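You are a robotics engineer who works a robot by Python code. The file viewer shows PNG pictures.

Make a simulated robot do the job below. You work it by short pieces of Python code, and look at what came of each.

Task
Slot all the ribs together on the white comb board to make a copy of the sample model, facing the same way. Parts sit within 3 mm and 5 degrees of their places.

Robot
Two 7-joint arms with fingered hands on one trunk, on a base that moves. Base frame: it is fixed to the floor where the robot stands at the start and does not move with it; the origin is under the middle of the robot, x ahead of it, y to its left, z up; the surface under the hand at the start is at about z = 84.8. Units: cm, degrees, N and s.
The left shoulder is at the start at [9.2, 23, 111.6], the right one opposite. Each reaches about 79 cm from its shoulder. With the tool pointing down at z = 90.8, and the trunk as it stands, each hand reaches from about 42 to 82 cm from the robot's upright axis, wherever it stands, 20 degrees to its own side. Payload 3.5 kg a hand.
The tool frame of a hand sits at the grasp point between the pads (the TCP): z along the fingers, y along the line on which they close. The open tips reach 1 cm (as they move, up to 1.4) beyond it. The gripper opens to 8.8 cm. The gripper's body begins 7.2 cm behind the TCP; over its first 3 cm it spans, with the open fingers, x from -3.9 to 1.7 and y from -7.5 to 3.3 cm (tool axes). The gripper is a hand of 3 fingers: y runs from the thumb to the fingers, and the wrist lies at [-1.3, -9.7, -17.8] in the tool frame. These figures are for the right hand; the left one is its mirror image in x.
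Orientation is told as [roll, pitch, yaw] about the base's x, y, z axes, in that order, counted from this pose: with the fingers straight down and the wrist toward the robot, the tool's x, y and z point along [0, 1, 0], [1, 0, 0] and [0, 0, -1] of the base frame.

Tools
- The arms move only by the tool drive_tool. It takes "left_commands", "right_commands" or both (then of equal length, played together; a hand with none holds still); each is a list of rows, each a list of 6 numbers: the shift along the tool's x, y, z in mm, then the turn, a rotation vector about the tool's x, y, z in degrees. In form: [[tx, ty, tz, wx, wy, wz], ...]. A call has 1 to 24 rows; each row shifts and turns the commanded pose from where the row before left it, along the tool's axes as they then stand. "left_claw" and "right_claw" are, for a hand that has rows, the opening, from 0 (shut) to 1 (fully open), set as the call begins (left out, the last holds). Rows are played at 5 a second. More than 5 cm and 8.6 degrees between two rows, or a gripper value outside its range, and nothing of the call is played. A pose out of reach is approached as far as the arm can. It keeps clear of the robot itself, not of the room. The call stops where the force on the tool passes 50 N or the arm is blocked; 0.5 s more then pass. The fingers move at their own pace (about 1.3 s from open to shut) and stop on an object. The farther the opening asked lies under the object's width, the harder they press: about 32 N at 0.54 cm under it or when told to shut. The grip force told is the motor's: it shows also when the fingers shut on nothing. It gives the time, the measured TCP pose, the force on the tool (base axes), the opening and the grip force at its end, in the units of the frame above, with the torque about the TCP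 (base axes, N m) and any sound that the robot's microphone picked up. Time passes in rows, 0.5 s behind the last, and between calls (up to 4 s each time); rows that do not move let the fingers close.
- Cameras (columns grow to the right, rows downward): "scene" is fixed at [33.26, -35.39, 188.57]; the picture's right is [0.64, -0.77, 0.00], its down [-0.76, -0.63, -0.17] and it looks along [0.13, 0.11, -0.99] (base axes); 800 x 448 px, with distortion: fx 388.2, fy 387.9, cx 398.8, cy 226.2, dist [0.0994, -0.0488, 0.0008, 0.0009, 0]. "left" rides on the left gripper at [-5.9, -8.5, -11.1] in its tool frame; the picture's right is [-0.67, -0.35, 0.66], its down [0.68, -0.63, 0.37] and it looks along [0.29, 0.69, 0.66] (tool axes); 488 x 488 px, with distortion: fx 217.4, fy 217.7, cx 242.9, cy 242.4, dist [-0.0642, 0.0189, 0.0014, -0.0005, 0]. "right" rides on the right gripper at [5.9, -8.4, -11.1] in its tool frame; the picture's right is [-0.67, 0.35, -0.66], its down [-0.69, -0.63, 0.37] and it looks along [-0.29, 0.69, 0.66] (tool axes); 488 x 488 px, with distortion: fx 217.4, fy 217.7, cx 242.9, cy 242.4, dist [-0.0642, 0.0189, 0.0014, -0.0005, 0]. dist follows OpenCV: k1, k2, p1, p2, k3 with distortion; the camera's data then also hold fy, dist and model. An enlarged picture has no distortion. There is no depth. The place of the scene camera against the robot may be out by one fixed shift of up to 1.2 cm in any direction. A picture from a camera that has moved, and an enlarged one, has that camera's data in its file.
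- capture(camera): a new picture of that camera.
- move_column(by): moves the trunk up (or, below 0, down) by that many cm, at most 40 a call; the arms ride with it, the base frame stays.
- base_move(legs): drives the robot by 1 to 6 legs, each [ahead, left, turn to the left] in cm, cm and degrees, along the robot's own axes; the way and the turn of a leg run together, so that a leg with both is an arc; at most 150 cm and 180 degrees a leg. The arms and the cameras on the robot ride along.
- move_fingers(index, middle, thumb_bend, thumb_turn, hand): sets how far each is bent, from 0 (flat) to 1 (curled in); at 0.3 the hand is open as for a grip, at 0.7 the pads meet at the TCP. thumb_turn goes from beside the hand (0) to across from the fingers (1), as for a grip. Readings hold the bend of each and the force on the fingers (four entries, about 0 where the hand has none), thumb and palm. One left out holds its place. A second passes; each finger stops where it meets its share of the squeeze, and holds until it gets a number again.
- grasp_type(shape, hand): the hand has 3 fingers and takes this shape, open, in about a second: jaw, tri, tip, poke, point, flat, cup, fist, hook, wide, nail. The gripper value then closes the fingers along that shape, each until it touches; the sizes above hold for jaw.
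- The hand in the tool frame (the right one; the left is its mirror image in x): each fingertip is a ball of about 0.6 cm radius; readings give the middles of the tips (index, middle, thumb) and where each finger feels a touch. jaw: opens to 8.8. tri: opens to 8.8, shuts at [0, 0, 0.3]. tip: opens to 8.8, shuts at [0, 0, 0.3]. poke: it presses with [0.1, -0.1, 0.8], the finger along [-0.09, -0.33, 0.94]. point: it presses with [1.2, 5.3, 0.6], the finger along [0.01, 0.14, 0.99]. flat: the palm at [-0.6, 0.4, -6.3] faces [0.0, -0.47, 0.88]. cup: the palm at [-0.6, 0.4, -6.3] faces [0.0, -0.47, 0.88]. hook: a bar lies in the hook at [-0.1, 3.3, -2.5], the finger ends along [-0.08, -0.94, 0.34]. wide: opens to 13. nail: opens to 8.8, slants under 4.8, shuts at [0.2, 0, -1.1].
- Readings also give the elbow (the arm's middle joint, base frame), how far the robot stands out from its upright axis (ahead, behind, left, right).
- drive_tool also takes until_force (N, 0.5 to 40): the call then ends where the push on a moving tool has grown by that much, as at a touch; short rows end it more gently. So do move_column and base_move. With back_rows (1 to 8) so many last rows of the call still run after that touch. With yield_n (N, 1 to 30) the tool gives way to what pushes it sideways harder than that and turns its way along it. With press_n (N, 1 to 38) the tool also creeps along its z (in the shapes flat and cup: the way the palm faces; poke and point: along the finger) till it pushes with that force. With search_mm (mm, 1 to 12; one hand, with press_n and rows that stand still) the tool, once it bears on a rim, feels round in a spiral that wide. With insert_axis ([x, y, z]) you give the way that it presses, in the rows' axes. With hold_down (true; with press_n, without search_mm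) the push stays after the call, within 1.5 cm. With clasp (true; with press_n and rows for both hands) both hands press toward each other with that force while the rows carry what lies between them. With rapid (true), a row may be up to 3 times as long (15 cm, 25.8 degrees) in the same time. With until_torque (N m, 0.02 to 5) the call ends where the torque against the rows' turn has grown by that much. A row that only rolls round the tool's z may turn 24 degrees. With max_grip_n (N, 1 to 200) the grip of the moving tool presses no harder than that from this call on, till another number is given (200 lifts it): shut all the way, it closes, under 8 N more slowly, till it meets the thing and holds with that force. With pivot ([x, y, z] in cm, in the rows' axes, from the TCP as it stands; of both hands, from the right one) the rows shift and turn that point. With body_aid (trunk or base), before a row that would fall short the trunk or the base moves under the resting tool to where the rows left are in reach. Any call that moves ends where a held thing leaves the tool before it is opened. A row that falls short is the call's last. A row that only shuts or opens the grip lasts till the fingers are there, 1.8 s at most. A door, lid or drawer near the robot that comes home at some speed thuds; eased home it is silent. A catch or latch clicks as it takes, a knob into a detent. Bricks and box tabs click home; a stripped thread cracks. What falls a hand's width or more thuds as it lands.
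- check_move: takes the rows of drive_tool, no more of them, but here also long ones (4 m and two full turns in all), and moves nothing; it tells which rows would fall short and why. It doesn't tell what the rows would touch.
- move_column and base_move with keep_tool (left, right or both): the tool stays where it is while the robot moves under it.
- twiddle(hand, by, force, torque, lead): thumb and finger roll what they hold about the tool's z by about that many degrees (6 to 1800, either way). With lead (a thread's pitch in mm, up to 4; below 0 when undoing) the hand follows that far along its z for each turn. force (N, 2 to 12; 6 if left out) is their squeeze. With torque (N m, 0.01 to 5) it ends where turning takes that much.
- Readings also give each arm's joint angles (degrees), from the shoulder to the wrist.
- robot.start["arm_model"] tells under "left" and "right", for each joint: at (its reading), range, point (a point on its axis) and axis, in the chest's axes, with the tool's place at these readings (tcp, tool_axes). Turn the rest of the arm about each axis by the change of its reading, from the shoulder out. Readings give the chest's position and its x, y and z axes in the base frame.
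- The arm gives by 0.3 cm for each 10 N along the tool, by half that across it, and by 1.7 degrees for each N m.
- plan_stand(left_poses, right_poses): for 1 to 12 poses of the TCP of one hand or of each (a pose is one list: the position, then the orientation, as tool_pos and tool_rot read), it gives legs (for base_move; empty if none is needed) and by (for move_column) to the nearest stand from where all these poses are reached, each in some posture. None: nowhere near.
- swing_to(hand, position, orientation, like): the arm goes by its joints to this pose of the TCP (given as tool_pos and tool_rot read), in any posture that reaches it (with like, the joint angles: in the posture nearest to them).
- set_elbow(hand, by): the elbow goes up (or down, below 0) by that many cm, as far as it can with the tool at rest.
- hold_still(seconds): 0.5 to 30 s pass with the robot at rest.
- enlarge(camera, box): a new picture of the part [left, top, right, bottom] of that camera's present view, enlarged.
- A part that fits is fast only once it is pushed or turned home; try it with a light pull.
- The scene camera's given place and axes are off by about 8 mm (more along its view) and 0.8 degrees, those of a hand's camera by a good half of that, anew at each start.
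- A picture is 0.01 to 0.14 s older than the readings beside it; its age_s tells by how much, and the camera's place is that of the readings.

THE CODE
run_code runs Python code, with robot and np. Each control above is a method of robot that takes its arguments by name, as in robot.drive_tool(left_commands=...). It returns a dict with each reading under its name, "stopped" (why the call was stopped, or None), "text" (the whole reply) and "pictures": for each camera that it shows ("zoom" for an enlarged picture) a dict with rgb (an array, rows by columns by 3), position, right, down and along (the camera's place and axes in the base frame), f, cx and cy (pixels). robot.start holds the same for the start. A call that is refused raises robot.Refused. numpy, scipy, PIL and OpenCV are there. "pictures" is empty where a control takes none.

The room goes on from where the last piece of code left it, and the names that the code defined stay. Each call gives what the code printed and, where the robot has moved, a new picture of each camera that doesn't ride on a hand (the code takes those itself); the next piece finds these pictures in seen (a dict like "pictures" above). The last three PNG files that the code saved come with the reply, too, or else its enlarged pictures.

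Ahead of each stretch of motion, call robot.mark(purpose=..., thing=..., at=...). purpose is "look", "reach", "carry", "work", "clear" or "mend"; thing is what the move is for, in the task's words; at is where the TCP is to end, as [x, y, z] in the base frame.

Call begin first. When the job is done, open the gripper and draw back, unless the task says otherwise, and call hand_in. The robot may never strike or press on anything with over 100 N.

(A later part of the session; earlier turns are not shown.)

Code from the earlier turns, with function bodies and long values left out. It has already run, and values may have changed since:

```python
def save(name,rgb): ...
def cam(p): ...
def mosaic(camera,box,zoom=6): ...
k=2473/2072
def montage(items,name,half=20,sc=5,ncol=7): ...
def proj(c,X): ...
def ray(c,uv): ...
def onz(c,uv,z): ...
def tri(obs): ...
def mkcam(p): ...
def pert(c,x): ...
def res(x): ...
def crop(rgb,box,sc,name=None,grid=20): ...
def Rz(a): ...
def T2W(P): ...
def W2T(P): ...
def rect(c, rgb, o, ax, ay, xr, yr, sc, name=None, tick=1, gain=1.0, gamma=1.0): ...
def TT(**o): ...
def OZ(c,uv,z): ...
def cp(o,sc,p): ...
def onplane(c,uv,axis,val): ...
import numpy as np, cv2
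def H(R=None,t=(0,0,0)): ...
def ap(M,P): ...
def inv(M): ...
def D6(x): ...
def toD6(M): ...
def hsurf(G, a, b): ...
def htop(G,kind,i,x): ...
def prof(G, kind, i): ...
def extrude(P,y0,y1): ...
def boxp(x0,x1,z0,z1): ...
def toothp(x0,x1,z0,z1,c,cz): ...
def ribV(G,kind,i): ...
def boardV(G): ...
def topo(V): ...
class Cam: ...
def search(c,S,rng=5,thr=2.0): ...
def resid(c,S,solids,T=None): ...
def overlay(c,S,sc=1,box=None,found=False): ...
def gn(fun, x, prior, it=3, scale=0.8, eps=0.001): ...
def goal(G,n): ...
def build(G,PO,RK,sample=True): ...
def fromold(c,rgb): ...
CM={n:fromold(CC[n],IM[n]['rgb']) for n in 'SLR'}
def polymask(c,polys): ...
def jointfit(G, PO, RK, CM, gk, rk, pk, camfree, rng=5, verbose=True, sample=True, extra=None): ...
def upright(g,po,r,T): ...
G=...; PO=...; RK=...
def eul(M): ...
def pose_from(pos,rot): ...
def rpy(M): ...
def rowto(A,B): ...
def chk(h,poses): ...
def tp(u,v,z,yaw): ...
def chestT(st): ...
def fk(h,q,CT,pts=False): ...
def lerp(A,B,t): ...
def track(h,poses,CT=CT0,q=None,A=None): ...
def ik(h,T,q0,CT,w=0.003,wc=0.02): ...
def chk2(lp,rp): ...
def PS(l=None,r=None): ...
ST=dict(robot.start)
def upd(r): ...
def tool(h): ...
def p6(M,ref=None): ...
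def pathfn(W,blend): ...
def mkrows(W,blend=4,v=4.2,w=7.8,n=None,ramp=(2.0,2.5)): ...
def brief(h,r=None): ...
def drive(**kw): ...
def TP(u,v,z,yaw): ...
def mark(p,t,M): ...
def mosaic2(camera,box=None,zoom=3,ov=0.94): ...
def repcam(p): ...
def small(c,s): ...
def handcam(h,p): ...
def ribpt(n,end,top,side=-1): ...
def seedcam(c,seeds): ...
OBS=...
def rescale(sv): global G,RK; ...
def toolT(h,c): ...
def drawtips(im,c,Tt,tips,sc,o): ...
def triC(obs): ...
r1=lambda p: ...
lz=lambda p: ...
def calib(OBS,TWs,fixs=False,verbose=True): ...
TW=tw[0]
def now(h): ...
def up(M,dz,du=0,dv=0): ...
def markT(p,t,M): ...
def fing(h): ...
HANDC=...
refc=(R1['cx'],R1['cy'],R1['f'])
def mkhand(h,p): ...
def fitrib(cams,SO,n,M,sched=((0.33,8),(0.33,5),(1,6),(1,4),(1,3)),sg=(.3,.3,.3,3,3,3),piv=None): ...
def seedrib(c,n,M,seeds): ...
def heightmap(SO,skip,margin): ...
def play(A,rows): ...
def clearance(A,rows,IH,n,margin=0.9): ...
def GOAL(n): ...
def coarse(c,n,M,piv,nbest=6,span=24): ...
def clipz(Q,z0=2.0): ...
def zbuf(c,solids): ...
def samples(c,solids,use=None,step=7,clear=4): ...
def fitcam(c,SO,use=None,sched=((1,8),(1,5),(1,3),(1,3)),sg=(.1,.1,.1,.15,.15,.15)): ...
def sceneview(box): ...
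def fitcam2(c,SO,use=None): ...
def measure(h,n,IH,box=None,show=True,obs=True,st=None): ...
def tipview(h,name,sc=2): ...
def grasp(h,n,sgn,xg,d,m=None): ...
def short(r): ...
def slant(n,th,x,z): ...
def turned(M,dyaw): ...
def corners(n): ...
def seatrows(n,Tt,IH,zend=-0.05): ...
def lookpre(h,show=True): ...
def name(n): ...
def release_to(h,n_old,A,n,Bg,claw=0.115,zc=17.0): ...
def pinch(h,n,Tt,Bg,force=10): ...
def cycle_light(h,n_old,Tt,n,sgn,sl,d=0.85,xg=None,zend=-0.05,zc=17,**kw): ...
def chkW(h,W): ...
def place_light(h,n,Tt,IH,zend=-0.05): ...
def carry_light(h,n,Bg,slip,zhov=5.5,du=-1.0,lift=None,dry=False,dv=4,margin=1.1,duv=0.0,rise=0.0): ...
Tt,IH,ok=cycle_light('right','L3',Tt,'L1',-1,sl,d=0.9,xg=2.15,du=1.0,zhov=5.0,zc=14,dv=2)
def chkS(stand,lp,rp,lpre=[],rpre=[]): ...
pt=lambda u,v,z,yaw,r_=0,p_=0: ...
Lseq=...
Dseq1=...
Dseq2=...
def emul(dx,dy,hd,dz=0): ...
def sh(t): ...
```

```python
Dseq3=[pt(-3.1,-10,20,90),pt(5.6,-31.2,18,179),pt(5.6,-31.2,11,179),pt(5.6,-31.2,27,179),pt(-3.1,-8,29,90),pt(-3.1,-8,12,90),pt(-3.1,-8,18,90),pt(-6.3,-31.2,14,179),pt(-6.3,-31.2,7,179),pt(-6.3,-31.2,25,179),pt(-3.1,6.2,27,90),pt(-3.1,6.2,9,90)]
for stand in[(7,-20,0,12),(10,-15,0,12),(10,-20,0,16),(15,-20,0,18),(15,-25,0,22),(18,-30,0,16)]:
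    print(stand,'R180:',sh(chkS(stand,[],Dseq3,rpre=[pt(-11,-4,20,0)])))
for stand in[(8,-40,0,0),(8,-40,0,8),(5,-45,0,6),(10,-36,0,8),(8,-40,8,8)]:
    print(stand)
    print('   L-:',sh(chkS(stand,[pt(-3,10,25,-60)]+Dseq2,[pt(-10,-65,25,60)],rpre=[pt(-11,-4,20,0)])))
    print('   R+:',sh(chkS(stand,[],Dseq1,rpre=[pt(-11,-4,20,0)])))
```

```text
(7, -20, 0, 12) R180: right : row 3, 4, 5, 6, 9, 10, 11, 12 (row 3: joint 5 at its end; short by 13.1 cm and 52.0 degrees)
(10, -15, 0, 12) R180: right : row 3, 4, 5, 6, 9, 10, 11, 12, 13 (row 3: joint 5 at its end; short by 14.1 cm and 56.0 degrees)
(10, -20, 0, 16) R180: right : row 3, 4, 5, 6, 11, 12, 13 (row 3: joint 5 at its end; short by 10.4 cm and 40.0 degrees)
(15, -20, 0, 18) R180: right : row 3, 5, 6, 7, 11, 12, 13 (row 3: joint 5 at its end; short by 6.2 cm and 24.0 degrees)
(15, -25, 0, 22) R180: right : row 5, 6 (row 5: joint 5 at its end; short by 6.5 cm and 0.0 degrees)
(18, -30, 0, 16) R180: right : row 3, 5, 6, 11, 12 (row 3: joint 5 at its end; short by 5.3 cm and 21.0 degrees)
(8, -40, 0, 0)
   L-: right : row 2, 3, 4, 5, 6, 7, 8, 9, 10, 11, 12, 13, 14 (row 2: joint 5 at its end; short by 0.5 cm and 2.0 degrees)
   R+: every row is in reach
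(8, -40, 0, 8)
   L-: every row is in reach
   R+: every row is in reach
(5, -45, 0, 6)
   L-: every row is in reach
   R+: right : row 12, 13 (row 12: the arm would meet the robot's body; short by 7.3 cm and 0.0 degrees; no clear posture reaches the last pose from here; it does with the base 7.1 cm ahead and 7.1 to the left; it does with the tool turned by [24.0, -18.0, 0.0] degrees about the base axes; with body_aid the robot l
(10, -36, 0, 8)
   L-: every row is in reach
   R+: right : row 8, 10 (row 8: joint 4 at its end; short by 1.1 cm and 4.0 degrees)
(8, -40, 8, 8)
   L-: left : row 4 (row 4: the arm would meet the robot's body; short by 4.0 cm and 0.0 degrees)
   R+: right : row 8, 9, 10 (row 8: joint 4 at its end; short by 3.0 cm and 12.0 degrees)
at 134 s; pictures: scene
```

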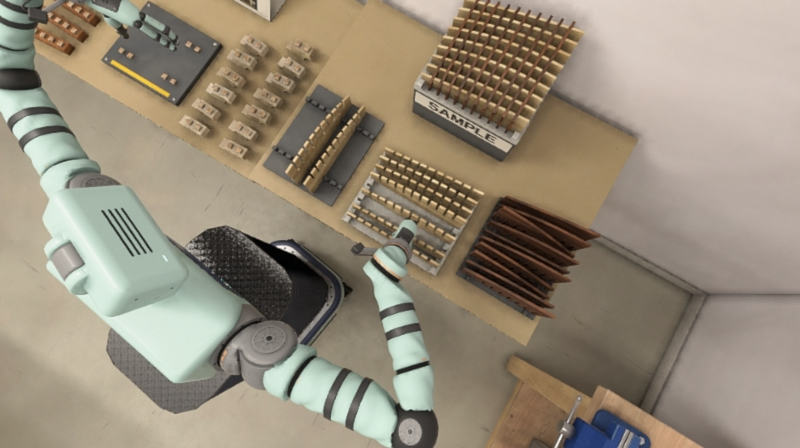

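```python
z=mosaic2('scene',[380,300,760,448],zoom=3); save('a.png',z['rgb']); cz=Cam(CM['S'].T,z['f'],z['cx'],z['cy'],z['rgb']); print(z['rgb'].shape)
print('bench rail corner',ap(TW,triC([(CM['R'],(757,1710)),(CM['S'],(1350*k,1750*k))])))
for stand in[(12,-30,0,8),(8,-30,0,8),(8,-33,0,8),(10,-30,-8,8),(6,-28,-10,8)]:
    print(stand,'L-:',sh(chkS(stand,[pt(-3,10,25,-60)]+Dseq2,[pt(-10,-62,25,30)],rpre=[pt(-11,-4,20,0)])))
print(ST['stands out'],ST['robot x, y, heading'])
```

```text
(449, 1329, 3)
bench rail corner [ 45.89 -93.33   2.1 ]
(12, -30, 0, 8) L-: left : row 2, 3, 4, 9, 10, 11 (row 2: the arm would meet the robot's body; short by 1.2 cm and 2.0 degrees)
(8, -30, 0, 8) L-: left : row 2, 3, 4, 5, 9, 10, 11 (row 2: the arm would meet the robot's body; short by 2.6 cm and 4.0 degrees)
(8, -33, 0, 8) L-: left : row 3, 4 (row 3: the arm would meet the robot's body; short by 3.7 cm and 0.0 degrees)
(10, -30, -8, 8) L-: every row is in reach
(6, -28, -10, 8) L-: left : row 2, 3, 4 (row 2: the arm would meet the robot's body; short by 0.3 cm and 0.0 degrees)
[50.0, 23.0, 58.9, 59.4] [-0.14, -0.08, -0.1]
at 134 s; pictures: scene, a.png
```

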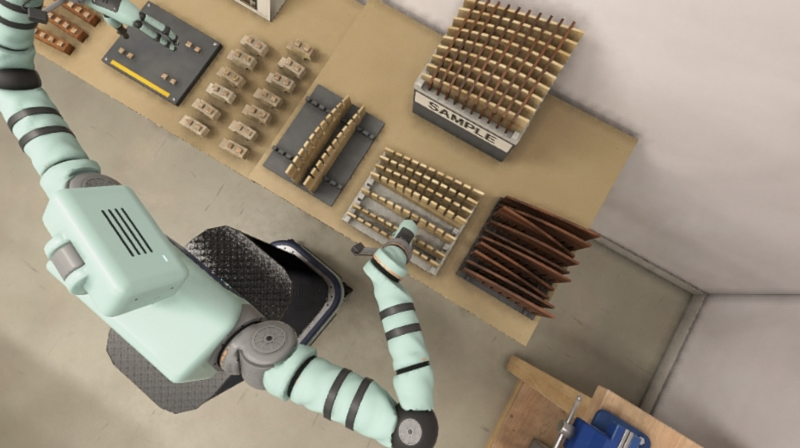

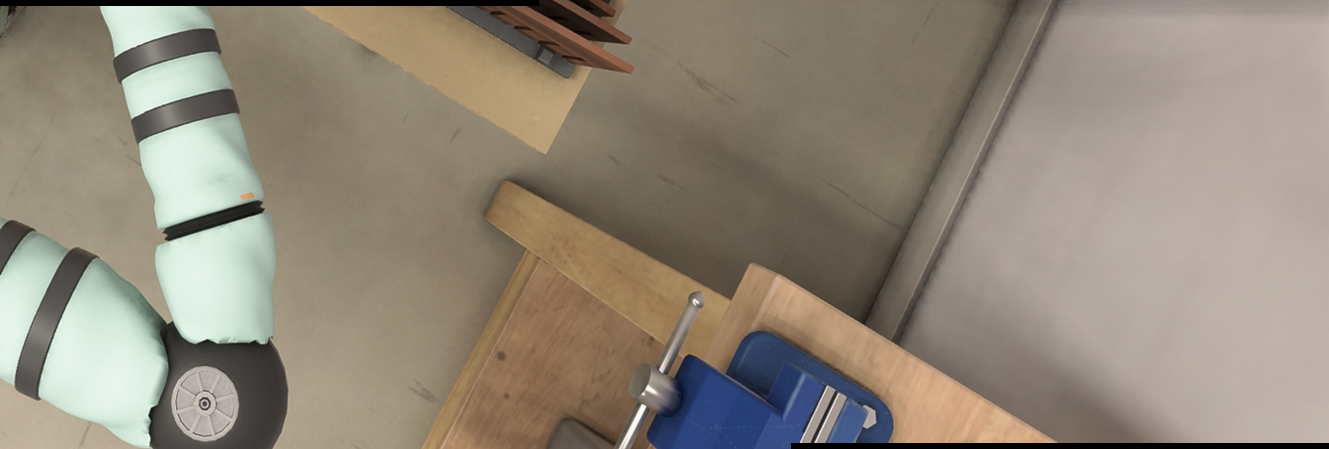

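```python
PO['L1']=GOAL('L1')
B=up(Tt,3.0); markT('clear',name('L1'),up(Tt,15))
r=drive(right_commands=[[0.]*6]*2+mkrows([Tt,B],v=2,ramp=(1.5,1.5)),right_claw=0.115); brief('right')
r=upd(robot.move_column(by=12)); print(r['stopped']); brief('right'); brief('left'); print(ST['chest position'],ST['chest axes'],ST['trunk travel left (down, up)'])
for stand in[(7,-20,0),(10,-20,0),(12,-18,0),(13,-20,0)]:
    print(stand)
    print('   L :',sh(chkS(stand,Lseq,[pt(5,-33,22,0)])))
    print('   R+:',sh(chkS(stand,[],Dseq1)))
```

```text
right T [-11.46  -4.38  10.74   3.7   -3.53  -3.07] F [-0.4, 0.2, 0.3] M [0.0, 0.0, -0.01] w 0.79 g 0.1 q [ 67 100 -53 135  83 -65  81] | stop: None | t 136.2
None
right T [-11.47  -4.03  22.67   3.9   -3.23  -3.07] F [0.3, -0.1, -0.2] M [-0.06, -0.02, -0.02] w 0.79 g 0.0 q [ 56  87 -47 126  84 -71  77] | stop: None | t 138.3
left T [ -7.4   59.79  41.41   0.32   0.09 -70.27] F [0.2, 0.0, 0.0] M [0.01, 0.0, -0.01] w 8.77 g 0.0 q [  60   92  -21   92  160 -112    3] | stop: None | t 138.3
[-0.66, 0.08, 121.83] [[0.9975, 0.0, -0.0713], [0.0, 1.0, -0.0002], [0.0713, 0.0002, 0.9975]] [-29.5, 16.0]
(7, -20, 0)
   L : every row is in reach
   R+: every row is in reach
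(10, -20, 0)
   L : every row is in reach
   R+: every row is in reach
(12, -18, 0)
   L : every row is in reach
   R+: every row is in reach
(13, -20, 0)
   L : every row is in reach
   R+: every row is in reach
at 138 s; pictures: scene
```

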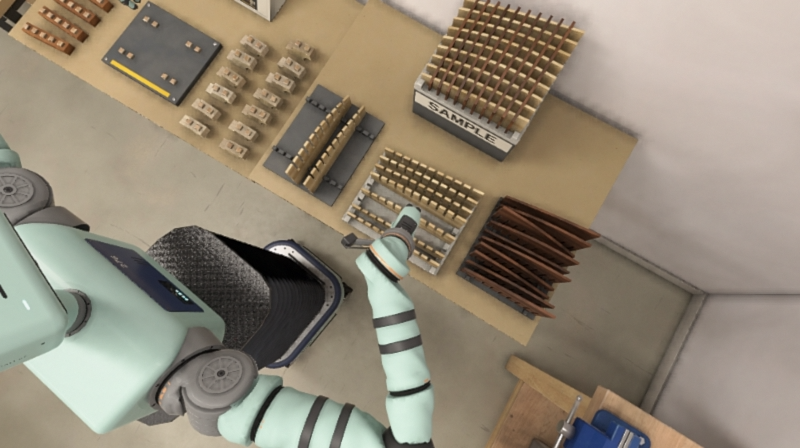

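```python
markT('reach',name('L4'),up(now('left'),0,du=8,dv=-21.4))
r=upd(robot.base_move(legs=[[11,-20,0]])); print(r['stopped'],ST['robot x, y, heading']); brief('right'); brief('left')
r=upd(robot.grasp_type(shape='tip',hand='left')); fing('left')
dx,s_,tw,rs=calib(OBS,[TW]); print(np.std(rs,0))
```

```text
None [10.77, -19.8, 0.0]
right T [ -3.41 -25.51  22.65   3.9   -3.23  -3.07] F [-0.1, -0.3, -0.2] M [0.0, 0.04, -0.02] w 0.79 g 0.1 q [ 56  87 -47 126  84 -71  76] | stop: None | t 140.6
left T [  0.81  38.37  41.52   0.32  -0.01 -70.27] F [0.0, 0.4, -0.2] M [0.02, 0.0, 0.0] w 8.77 g 0.0 q [  60   92  -21   92  160 -111    3] | stop: None | t 140.6
tips [[0.03, 4.97, 0.21], [0.67, -0.3, -3.65], [0.08, -5.03, 0.16]] ff [0.0, 0.1, 0.0, 0.0, 0.0, 0.0] bend [0.31, 0.9, 0.3, 0.97] {}
dx [-0.   -0.57  0.49  0.15  0.27 -0.39 -0.14  0.73 -0.3   0.05  0.06 -0.02] scale % 0.19 tw [array([ 57.38, -21.64,  84.2 ,   0.02,   0.02,   8.17])]
sd [0.03 0.03 0.04 0.04 0.03 0.04 0.04 0.03 0.05 0.06 0.06 0.07 0.09 0.03 0.02 0.05 0.02 0.02 0.05]
tips [-0.04 -0.01 -0.02 -0.01  0.04  0.1  -0.04 -0.02 -0.05 -0.11 -0.13 -0.08  0.02 -0.04 -0.04 -0.02 -0.14 -0.05]
[0.07 0.07 0.07 0.06 0.09 0.06]
at 141 s; pictures: scene
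```

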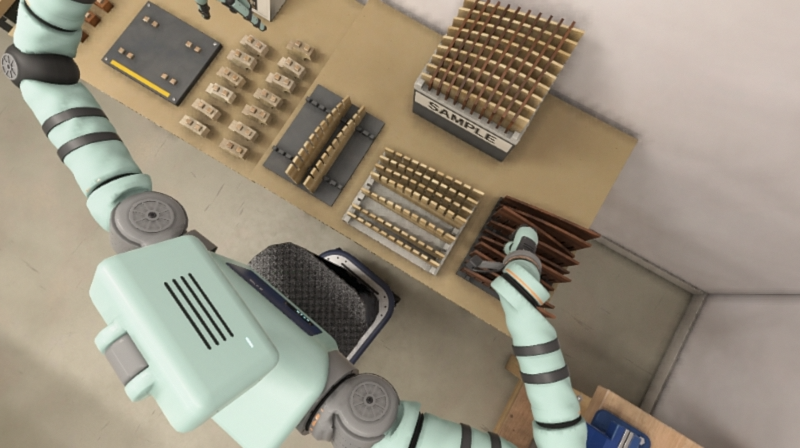

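```python
DX=dx; TWS=[tw[0],tw[0].copy()]; TW=TWS[1]; STAND=1
def grasp(h,n,sgn,xg,d,m=None):
    if m is None: m=0.05 if h=='right' else -0.03
    R=np.array([[sgn,0,0],[0,-sgn,0],[0,0,-1]],float).T
    P=np.array([xg,0,htop(G,n[0],int(n[1:]),xg)-d])
    return H(R,P-R@np.array([m,-0.05,0.27]))
SO=build(G,PO,RK)
pR=mosaic2('right'); cR=mkhand('right',pR); T0=cR.T.copy(); q=fitcam2(cR,SO); print(q,toD6(inv(T0)@cR.T))
if q[1]>0.65: OBS.append(dict(h='right',rep=repcam(pR),T=cR.T,tool=tool('right'),st=1))
pL=mosaic2('left'); cL=handcam('left',pL); cL.mask=polymask(cL,[[(0,620),(190,720),(400,615),(580,600),(780,720),(740,800),(790,930),(950,1060),(940,1130),(780,1080),(480,900),(330,1120),(160,1560),(0,1560)]]); T0=cL.T.copy(); q=fitcam2(cL,SO); print(q,toD6(inv(T0)@cL.T))
if q[1]>0.65: OBS.append(dict(h='left',rep=repcam(pL),T=cL.T,tool=tool('left'),st=1))
save('a.png',overlay(cR,search(cR,samples(cR,SO),3),0.6)); save('b.png',overlay(cL,search(cL,samples(cL,SO),3),0.6))
def scenecam(box=(335,130,490,280)):
    z=mosaic2('scene',list(box),zoom=6); return Cam(CM['S'].T,z['f'],z['cx'],z['cy'],z['rgb'])
cs=scenecam()
for n in ['L0','L1','L3','L5','L6','L7','L8']:
    M,Ss,qq,sd=fitrib([cs,cR,cL],SO,n,PO[n],sched=((1,5),(1,3),(1,3)),sg=(.2,.1,.1,1,.3,.3)); print(n,qq,toD6(inv(GOAL(n))@M)); PO[n]=M
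SO=build(G,PO,RK); save('c.png',overlay(cs,search(cs,samples(cs,SO),3),1.2))
```

```text
(3222, 0.84) [-0.18 -0.02  0.08 -0.02  0.01 -0.02]
(1616, 0.78) [ 0.18 -0.02  0.11 -0.05  0.05 -0.05]
L0 (283, 0.93) [-0.04 -0.01  0.1   0.06 -0.13 -0.05]
L1 (294, 0.92) [-0.04 -0.01  0.09  0.12 -0.12  0.01]
L3 (410, 0.93) [-0.06  0.02  0.01  0.13  0.2   0.16]
L5 (603, 0.92) [-0.03  0.02  0.01  0.07  0.08  0.  ]
L6 (575, 0.91) [-0.04 -0.01  0.03  0.07  0.14  0.09]
L7 (599, 0.91) [-0.06  0.01  0.03  0.09  0.12  0.1 ]
L8 (594, 0.92) [ 0.04 -0.    0.04  0.03  0.12  0.1 ]
at 141 s; pictures: a.png, b.png, c.png
```

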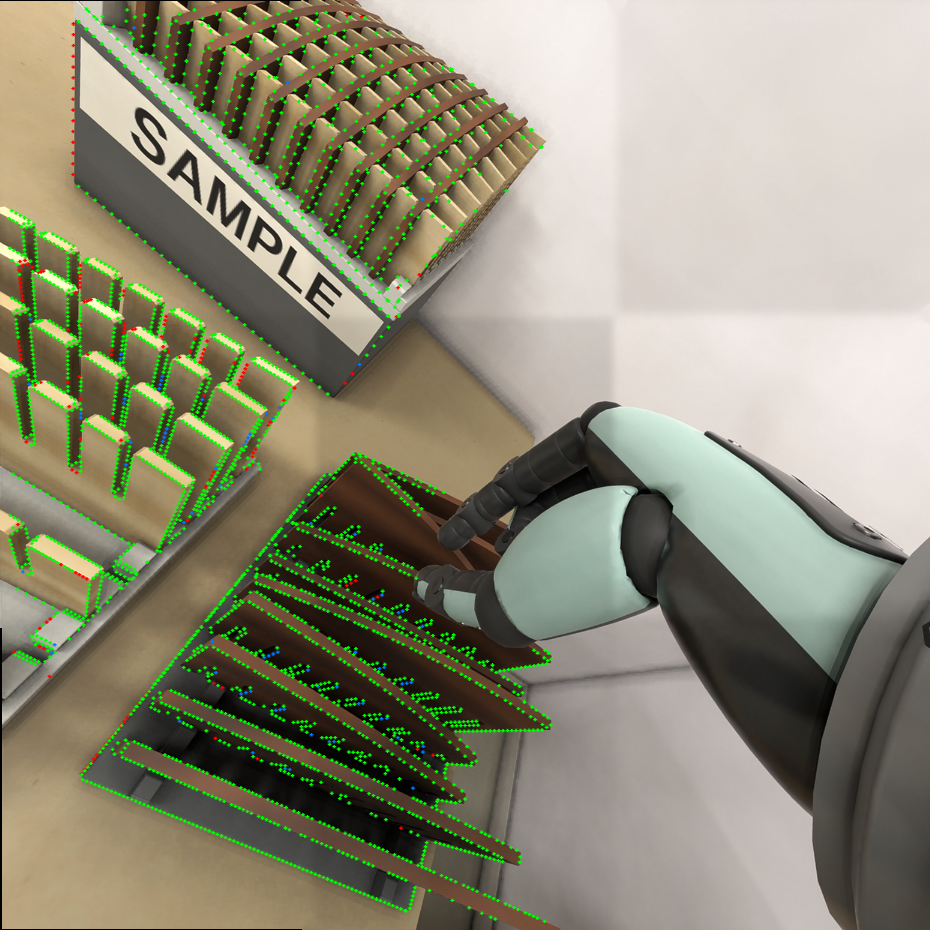

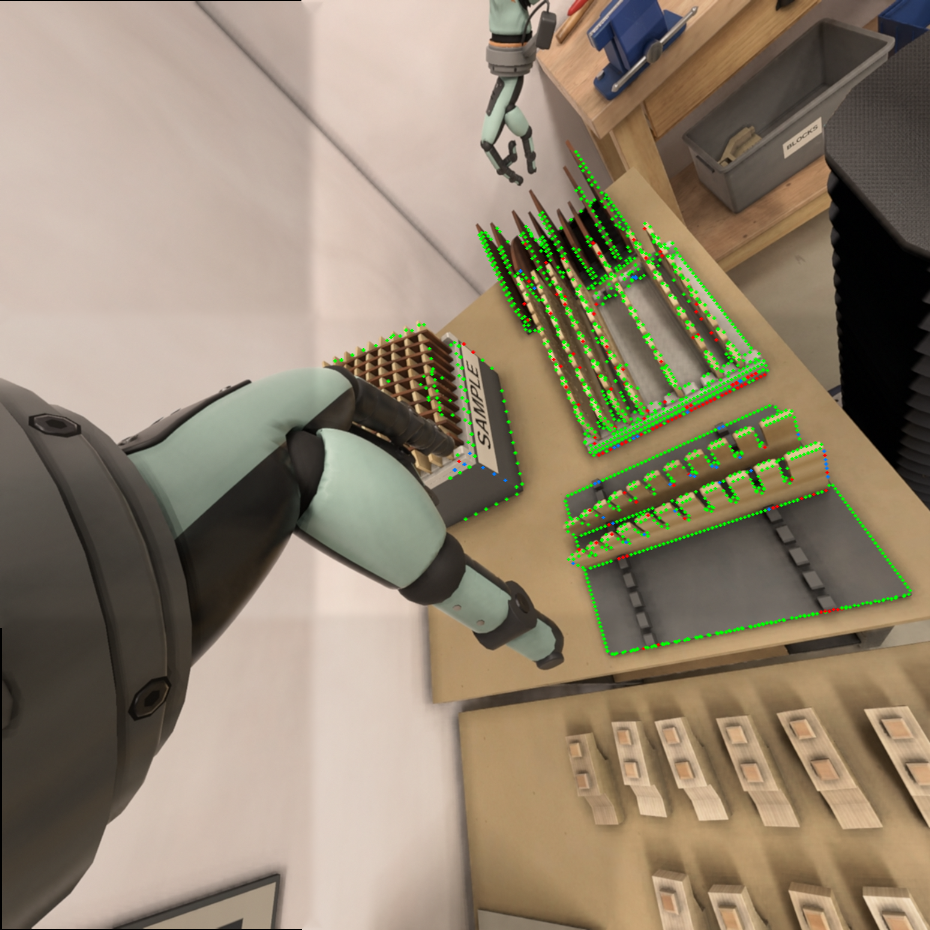

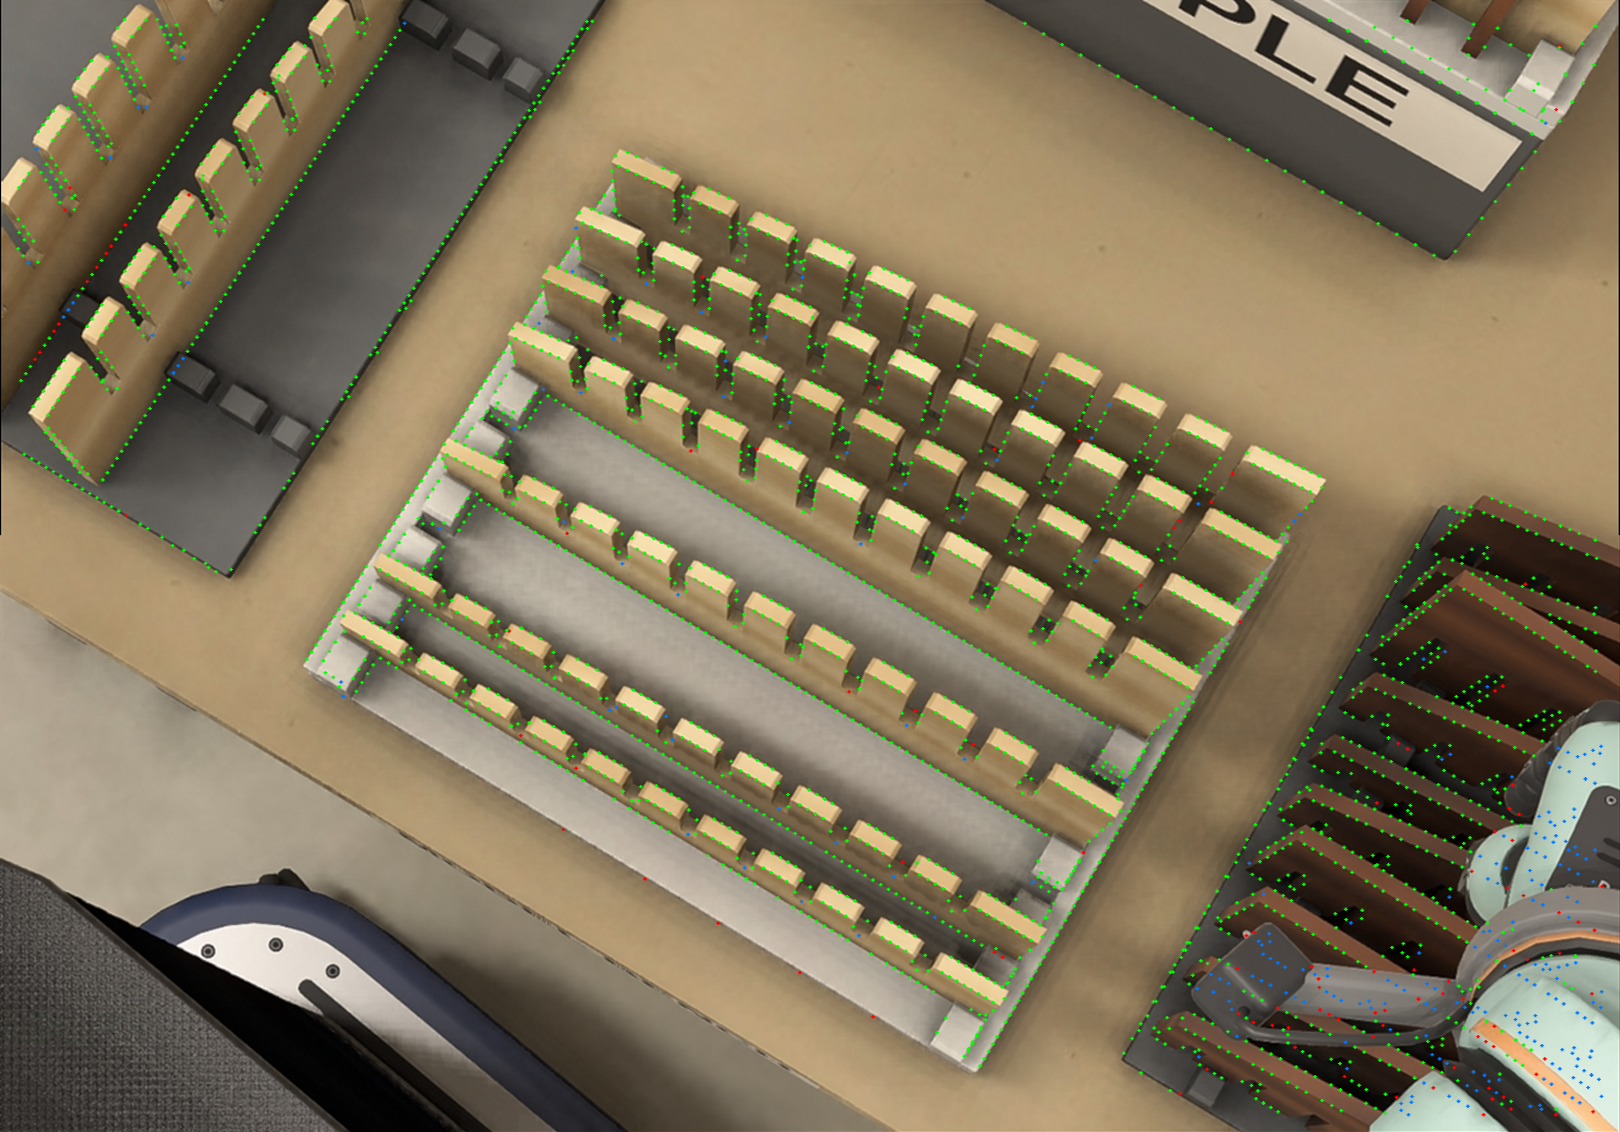

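```python
dx,s_,tw,rs=calib(OBS,TWS,verbose=False); DX=dx; TWS=tw; TW=TWS[1]; print(eul(TW))
n='L4'; Bg=PO[n]@grasp('left',n,-1,2.15,0.8); P1=up(Bg,2.6); A=toolT('left',cL)
lr=mkrows([A,up(P1,7),P1],blend=[(8,6)])
BgD=PO['D9']@grasp('right','D9',-1,G['p']/2,0.85); print(p6(Bg),p6(BgD))
rr=mkrows([toolT('right',cR),up(BgD,8)],n=len(lr))
print(len(lr),sh(robot.check_move(left_commands=lr,right_commands=rr)['text'].split('\n')[0]))
markT('reach',name(n),P1)
r=drive(left_commands=lr,right_commands=rr,left_claw=0.14,right_claw=0.14); brief('left'); brief('right'); fing('left')
Tt,c,q=lookpre('left'); print(toD6(inv(P1)@Tt)); tipview('left','b.png',1.6)
```

```text
[ 57.45 -21.71  84.28   0.01  -0.     8.11]
[ -2.44  28.18  10.46   0.     0.37 -90.03] [ 10.47 -33.71  11.35   0.    -0.09   0.08]
10 every row is in reach
left T [ -2.5   28.44  13.    -0.3    0.49 -90.11] F [-0.3, -0.1, 0.3] M [0.0, 0.01, -0.02] w 1.08 g 0.2 q [ 28  68 -23 111 124 -86 -23] | stop: None | t 144.6
right T [ 10.46 -33.8   19.14   0.29   0.    -0.11] F [-0.3, 0.4, 0.3] M [0.01, 0.02, 0.03] w 0.97 g 0.0 q [ 63  66 -50  80  90 -69  40] | stop: None | t 144.6
tips [[-0.08, 1.23, 0.29], [0.79, -0.26, -3.87], [-0.07, -1.28, 0.36]] ff [0.0, 0.1, 0.0, 0.0, 0.0, 0.0] bend [0.64, 0.93, 0.65, 1.0] {}
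cam (1602, 0.72) [-0.12 -0.26 -0.13 -0.02  0.11 -0.02] tool [ -2.32  28.23  13.18  -0.2    0.48 -90.06]
[ 0.12 -0.05 -0.12  0.11 -0.21  0.03]
at 145 s; pictures: scene, a.png, b.png
```

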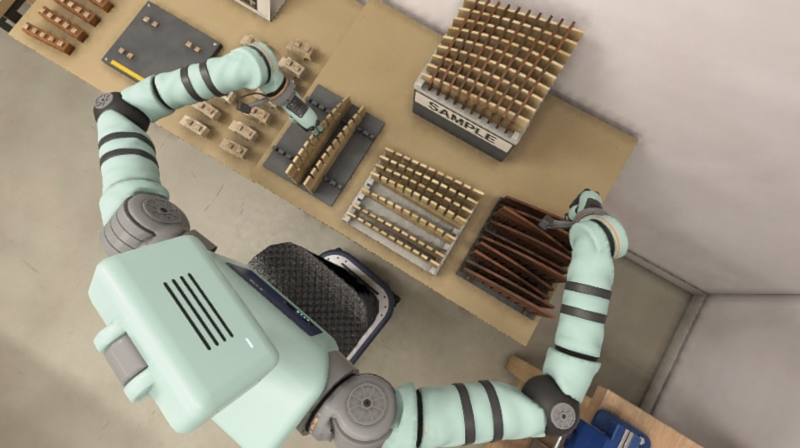

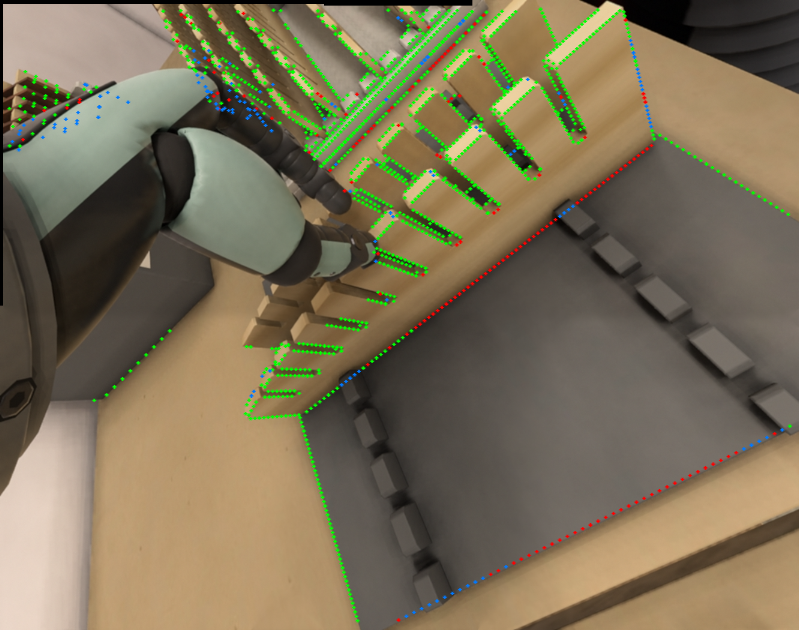

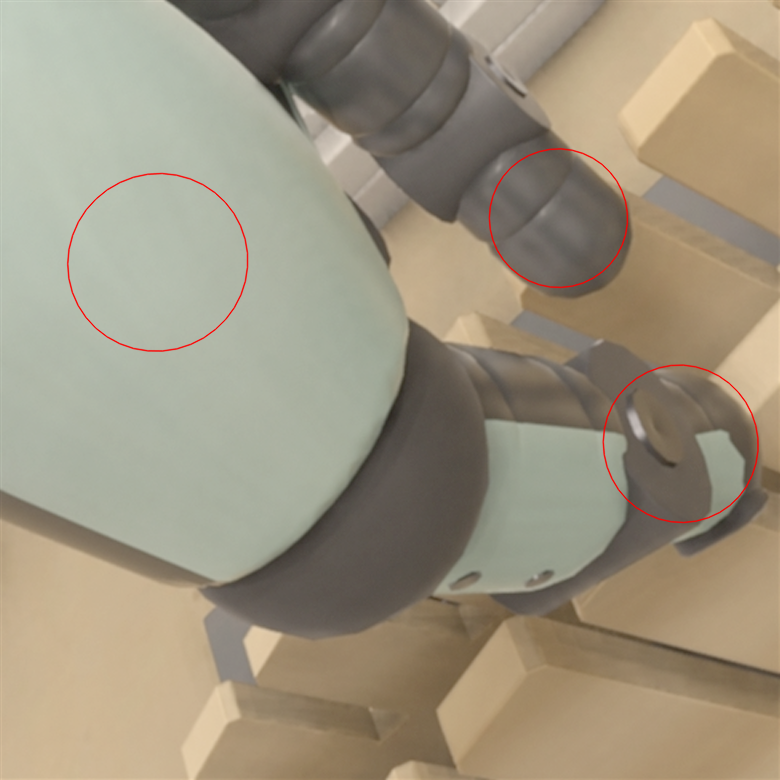

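```python
pl=np.array([(-40,140),(85,88),(185,55),(230,68),(298,125),(364,192),(358,215),(386,236),(381,270),(314,292),(280,298),(170,248),(58,380),(42,500),(20,700),(-200,700),(-200,140)])/0.6
HANDC['left']=[tuple(p_) for p_ in (pl-(c.cx,c.cy))/c.f*refc[2]+refc[:2]]
SO=build(G,PO,RK); cs=sceneview([250,85,383,160]); im=np.clip(255*(overlay(cs,samples(cs,SO),2)/255.)**0.7,0,255).astype(np.uint8); drawtips(im,cs,Tt,ST['left_fingertips'][::2],2,(0,0)); save('a.png',im[100:800,400:1200])
M,Ss,qq,sd=fitrib([cs,c],SO,'L4',PO['L4'],sched=((1,5),(1,3),(1,3)),sg=(.2,.1,.1,1,.3,.3)); print(qq,toD6(inv(PO['L4'])@M))
```

```text
(944, 0.87) [ 0.01  0.06  0.01  0.42 -0.07  0.04]
at 145 s; pictures: a.png
```

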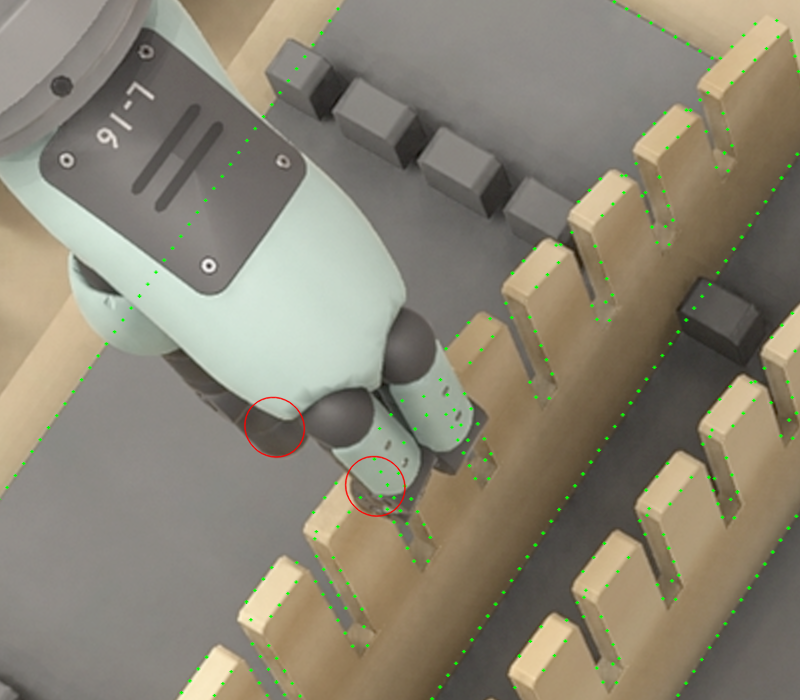

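```python
PO['L4']=M; Bg=PO[n]@grasp('left',n,-1,2.2,0.8); sl=np.array([0,0,0,3.0,-3.6,0.0])
r,rows,IH=carry_light('left',n,Bg,sl,dry=True,zhov=11.0,du=0,dv=1.5,rise=1.0)
A=now('left'); print(sh(robot.check_move(left_commands=[rowto(A,Bg)]+rows)['text'].split('\n')[0]))
if len(rows)<=24 and pinch('left',n,Tt,Bg):
    r,rows,IH=carry_light('left',n,Bg,sl,zhov=11.0,du=0,dv=1.5,rise=1.0)
    if r: Tt,IH,c=measure('left',n,IH); corners(n); print('slip vs grasp',toD6(IH@grasp('left',n,-1,2.2,0.8)))
```

```text
lift 8.5 rows 18 clear [8.86 1.56 1.86 2.55 3.17 3.33 3.5  3.67 3.31 2.86 2.82 2.94 3.16 9.58 9.18]
every row is in reach
left T [ -2.65  28.41  10.38   0.1    0.09 -90.11] F [0.4, -0.9, 0.6] M [-0.01, -0.02, 0.01] w 1.08 g 0.0 q [ 25  65 -23 110 121 -84 -26] | stop: None | t 146.1
left T [ -2.64  28.41  10.36   0.1    0.09 -90.11] F [0.0, 0.5, -0.2] M [0.03, 0.0, 0.01] w 0.15 g 10.2 q [ 25  65 -23 110 120 -84 -26] | stop: None | t 147.0
tips [[-0.22, 0.72, 0.33], [0.78, -0.29, -4.19], [-0.01, -0.69, 0.36]] ff [7.2, 0.0, 0.1, 0.1, 7.2, 0.0] bend [0.68, 0.94, 0.7, 1.0] {'left_touch': [[-0.23, 0.33, 0.34], None, [-0.02, -0.32, 0.31]]}
lift 8.5 rows 18 clear [8.86 1.56 1.86 2.55 3.17 3.33 3.5  3.67 3.31 2.86 2.82 2.94 3.16 9.58 9.18]
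left T [-4.46 -3.65 22.49  0.59 -3.1   0.19] F [-0.1, 0.0, -0.8] M [-0.01, -0.01, -0.01] w 0.03 g 9.6 q [  96   22  -75  106  101 -128  154] | stop: None | t 151.6
tips [[-0.15, 0.71, 0.43], [0.83, -0.17, -4.91], [-0.1, -0.68, 0.28]] ff [9.6, 0.0, 0.0, 0.0, 9.5, 0.0] bend [0.68, 1.0, 0.7, 1.0] {'left_touch': [[-0.28, 0.24, 0.39], None, [-0.26, -0.28, 0.31]]}
cam (2790, 0.87) [-0.08  0.05  0.06 -0.02 -0.08  0.03] rib (790, 0.88) slip [-0.    0.13 -0.11 -1.46 -1.48 -1.18]
rib vs goal [ 0.35 -0.19 11.57 -1.32 -4.38 -1.14]
low corner [ 0.39  0.07 10.52] tall corner [ 0.3  -0.45 12.62] tilt -1.32
slip vs grasp [-0.    0.12  0.12  4.43 -5.11  1.19]
at 152 s; pictures: scene, a.png
```

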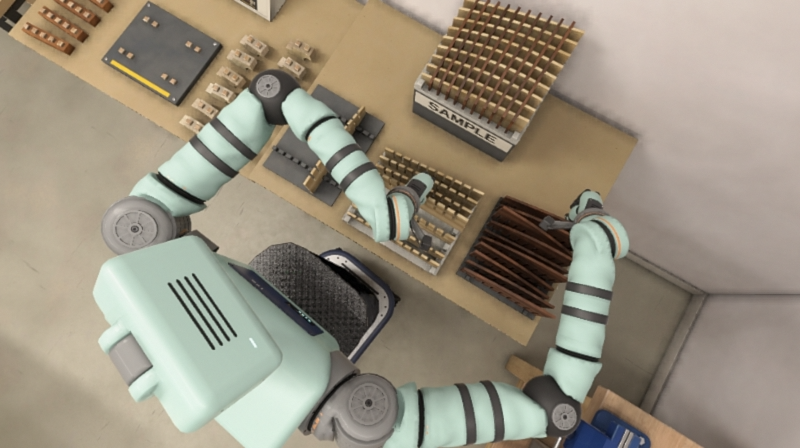

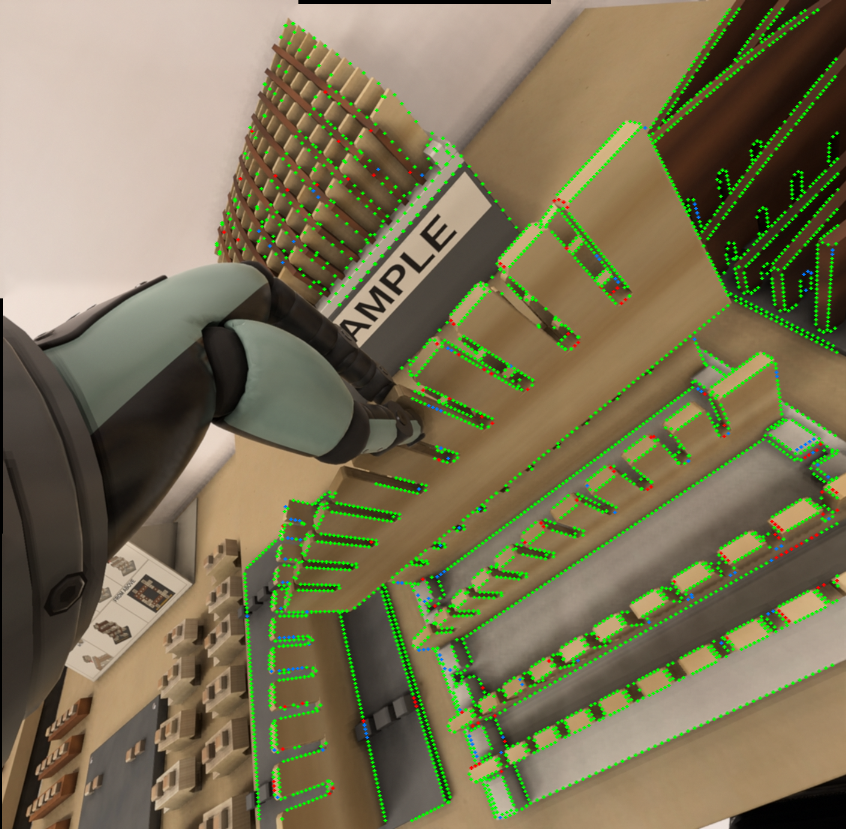

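```python
def place_light(h,n,Tt,IH,zend=-0.05):
    for i in range(3):
        Gp=slant(n,3,0.2,2.6 if i==0 else 2.25)@inv(IH); markT('carry',name(n),Gp); dz=Tt[2,3]-Gp[2,3]
        W=[Tt,Gp] if dz<2 else [Tt,up(Gp,max(dz*0.55,dz-2)),Gp]
        r=drive(**{h+'_commands':mkrows(W,blend=1,v=(2.0 if dz>5 else 1.4) if i==0 else 0.4,w=1.8)}); brief(h)
        Tt,IH,c=measure(h,n,IH); d=corners(n)
        if abs(d[0,1])<0.32 and abs(d[1,1])<0.45: break
    else: return Tt,IH,False
    rows,E=seatrows(n,Tt,IH,zend); markT('carry',name(n),E)
    r=drive(**{h+'_commands':rows},until_force=4); brief(h)
    Tt,IH,c=measure(h,n,IH); d=corners(n)
    return Tt,IH,bool(np.abs(d[:,1]).max()<0.12 and d[:,2].max()<max(zend,0)+0.35)
Tt,IH,ok=place_light('left',n,Tt,IH); print(ok); fing('left')
```

```text
left T [-4.35 -3.87 14.26  1.89 -4.5   1.09] F [-0.3, 0.3, -0.5] M [0.01, 0.01, 0.02] w 0.03 g 9.9 q [  88   17  -82  104   88 -126  155] | stop: None | t 153.3
cam (3637, 0.74) [-0.18  0.03 -0.11 -0.07 -0.02  0.12] rib (799, 0.82) slip [ 0.01  0.01 -0.01  0.04 -1.08  1.18]
rib vs goal [ 0.35  0.05  3.33  0.08 -4.21  1.06]
low corner [ 0.39 -0.2   2.32] tall corner [0.31 0.31 4.34] tilt 0.08
left T [-4.53 -4.06 10.75  6.09 -4.3  -0.01] F [-0.1, 1.4, 3.3] M [0.01, 0.01, 0.03] w 0.08 g 10.8 q [  85   13  -85   98   86 -125  152] | stop: None | t 156.1
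cam (4285, 0.69) [-0.28 -0.03 -0.05 -0.    0.07 -0.06] rib (812, 0.59) slip [ 0.14 -0.06  0.03  0.69  0.33 -0.28]
rib vs goal [ 0.06  0.06  0.06  0.63  0.19 -0.05]
low corner [0.06 0.07 0.11] tall corner [0.06 0.04 0.02] tilt 0.63
True
tips [[-0.46, 0.58, 0.4], [0.83, -0.17, -4.91], [-0.33, -0.69, 0.35]] ff [10.8, 0.0, 0.0, 0.0, 10.8, 0.0] bend [0.69, 1.0, 0.7, 1.0] {'left_touch': [[-0.49, 0.3, 0.29], None, [-0.36, -0.38, 0.24]]}
at 156 s; pictures: scene, a.png
```

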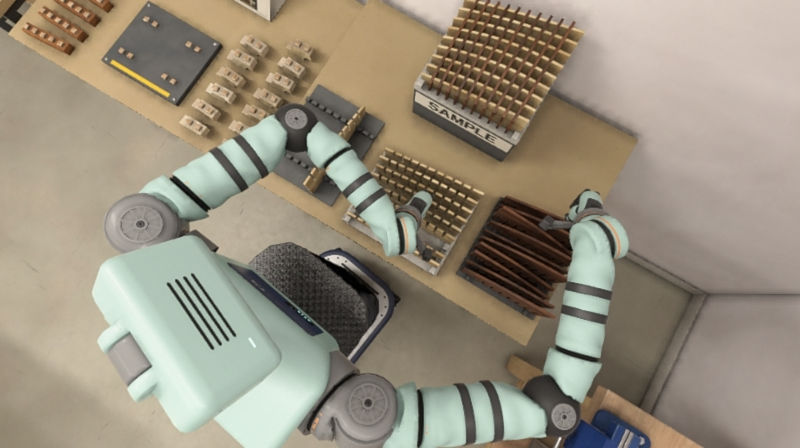

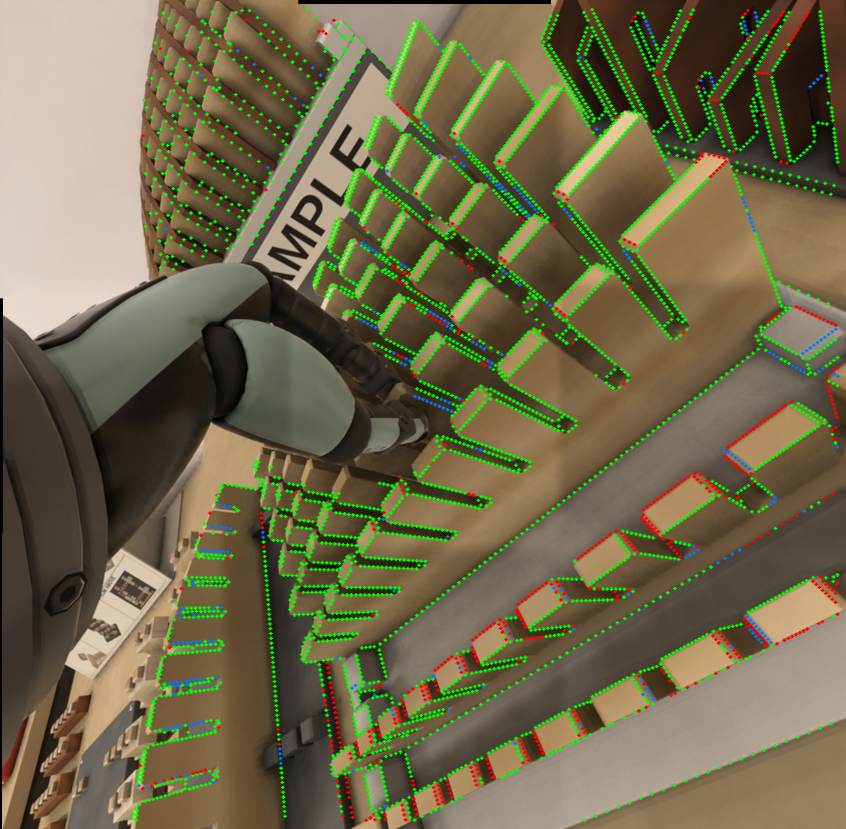

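```python
for n_ in ['L0','L1','L3','L5','L6','L7','L8']:
    e=toD6(inv(GOAL(n_))@PO[n_]); PO[n_]=GOAL(n_)@D6([e[0],0,0,0,0,0])
def release_to(h,n_old,A,n,Bg,claw=0.115,zc=17.0,shift=(0,0)):
    markT('clear',name(n_old),up(A,2.6))
    P1=up(Bg,2.6); zz=max(zc,P1[2,3]+2); A2=up(A,0,*shift)
    a=up(A2,zz-A[2,3]); b=up(P1,zz-P1[2,3])
    rows=mkrows([A2,a,b,P1],blend=[(max(1,zz-A[2,3]-2.2),7),(7,max(1,zz-P1[2,3]-0.5))],v=4.2,w=7.8,ramp=(2,2.5))
    r=drive(**{h+'_commands':[rowto(A,A2)],h+'_claw':claw}); print('open',ST[h+'_width'],ST[h+'_finger forces'],ST[h+'_fingertips'])
    markT('reach',name(n),P1)
    r=drive(**{h+'_commands':rows}); brief(h)
PO['L4']=GOAL('L4'); n='L2'; Bg=PO[n]@grasp('left',n,-1,2.2,0.8)
release_to('left','L4',Tt,n,Bg,claw=0.12,zc=15,shift=(-0.1,0))
Tt,c,q=lookpre('left'); print('pre-grasp error',toD6(inv(up(Bg,2.6))@Tt))
sl=np.array([0,0,0,3.6,-4.2,0.0])
r,rows,IH=carry_light('left',n,Bg,sl,dry=True,zhov=9.0,du=0,dv=1.5,rise=1.0)
A=now('left'); Gp=slant(n,3,0.2,2.6)@inv(IH); print(sh(robot.check_move(left_commands=[rowto(A,Bg)]+rows+[rowto(play(Bg,rows)[-1],turned(Gp,-4)),rowto(turned(Gp,-4),turned(GOAL(n)@inv(IH),-4))])['text'].split('\n')[0]))
```

```text
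open 0.34 [0.5, 0.0, 0.0, 0.1, 0.3, 0.0] [[-0.47, 0.86, 0.41], [0.83, -0.17, -4.91], [-0.27, -0.87, 0.25]]
left T [ -2.53  23.25  10.98   0.1    0.19 -89.91] F [-0.1, 0.1, 0.7] M [-0.01, -0.02, 0.0] w 0.81 g 0.0 q [ 58  77 -67 113 122 -54 -31] | stop: None | t 160.9
cam (1320, 0.73) [-0.1  -0.05 -0.11 -0.15  0.11 -0.  ] tool [ -2.39  23.18  11.22   0.14   0.34 -89.98]
pre-grasp error [ 0.11  0.21  0.05  0.23  0.14 -0.03]
lift 5.0 rows 17 clear [5.03 5.93 6.34 4.35 3.77 2.52 2.03 2.21 1.74 1.37 1.62 1.87 3.29 7.57 7.18]
every row is in reach
at 161 s; pictures: scene, a.png
```

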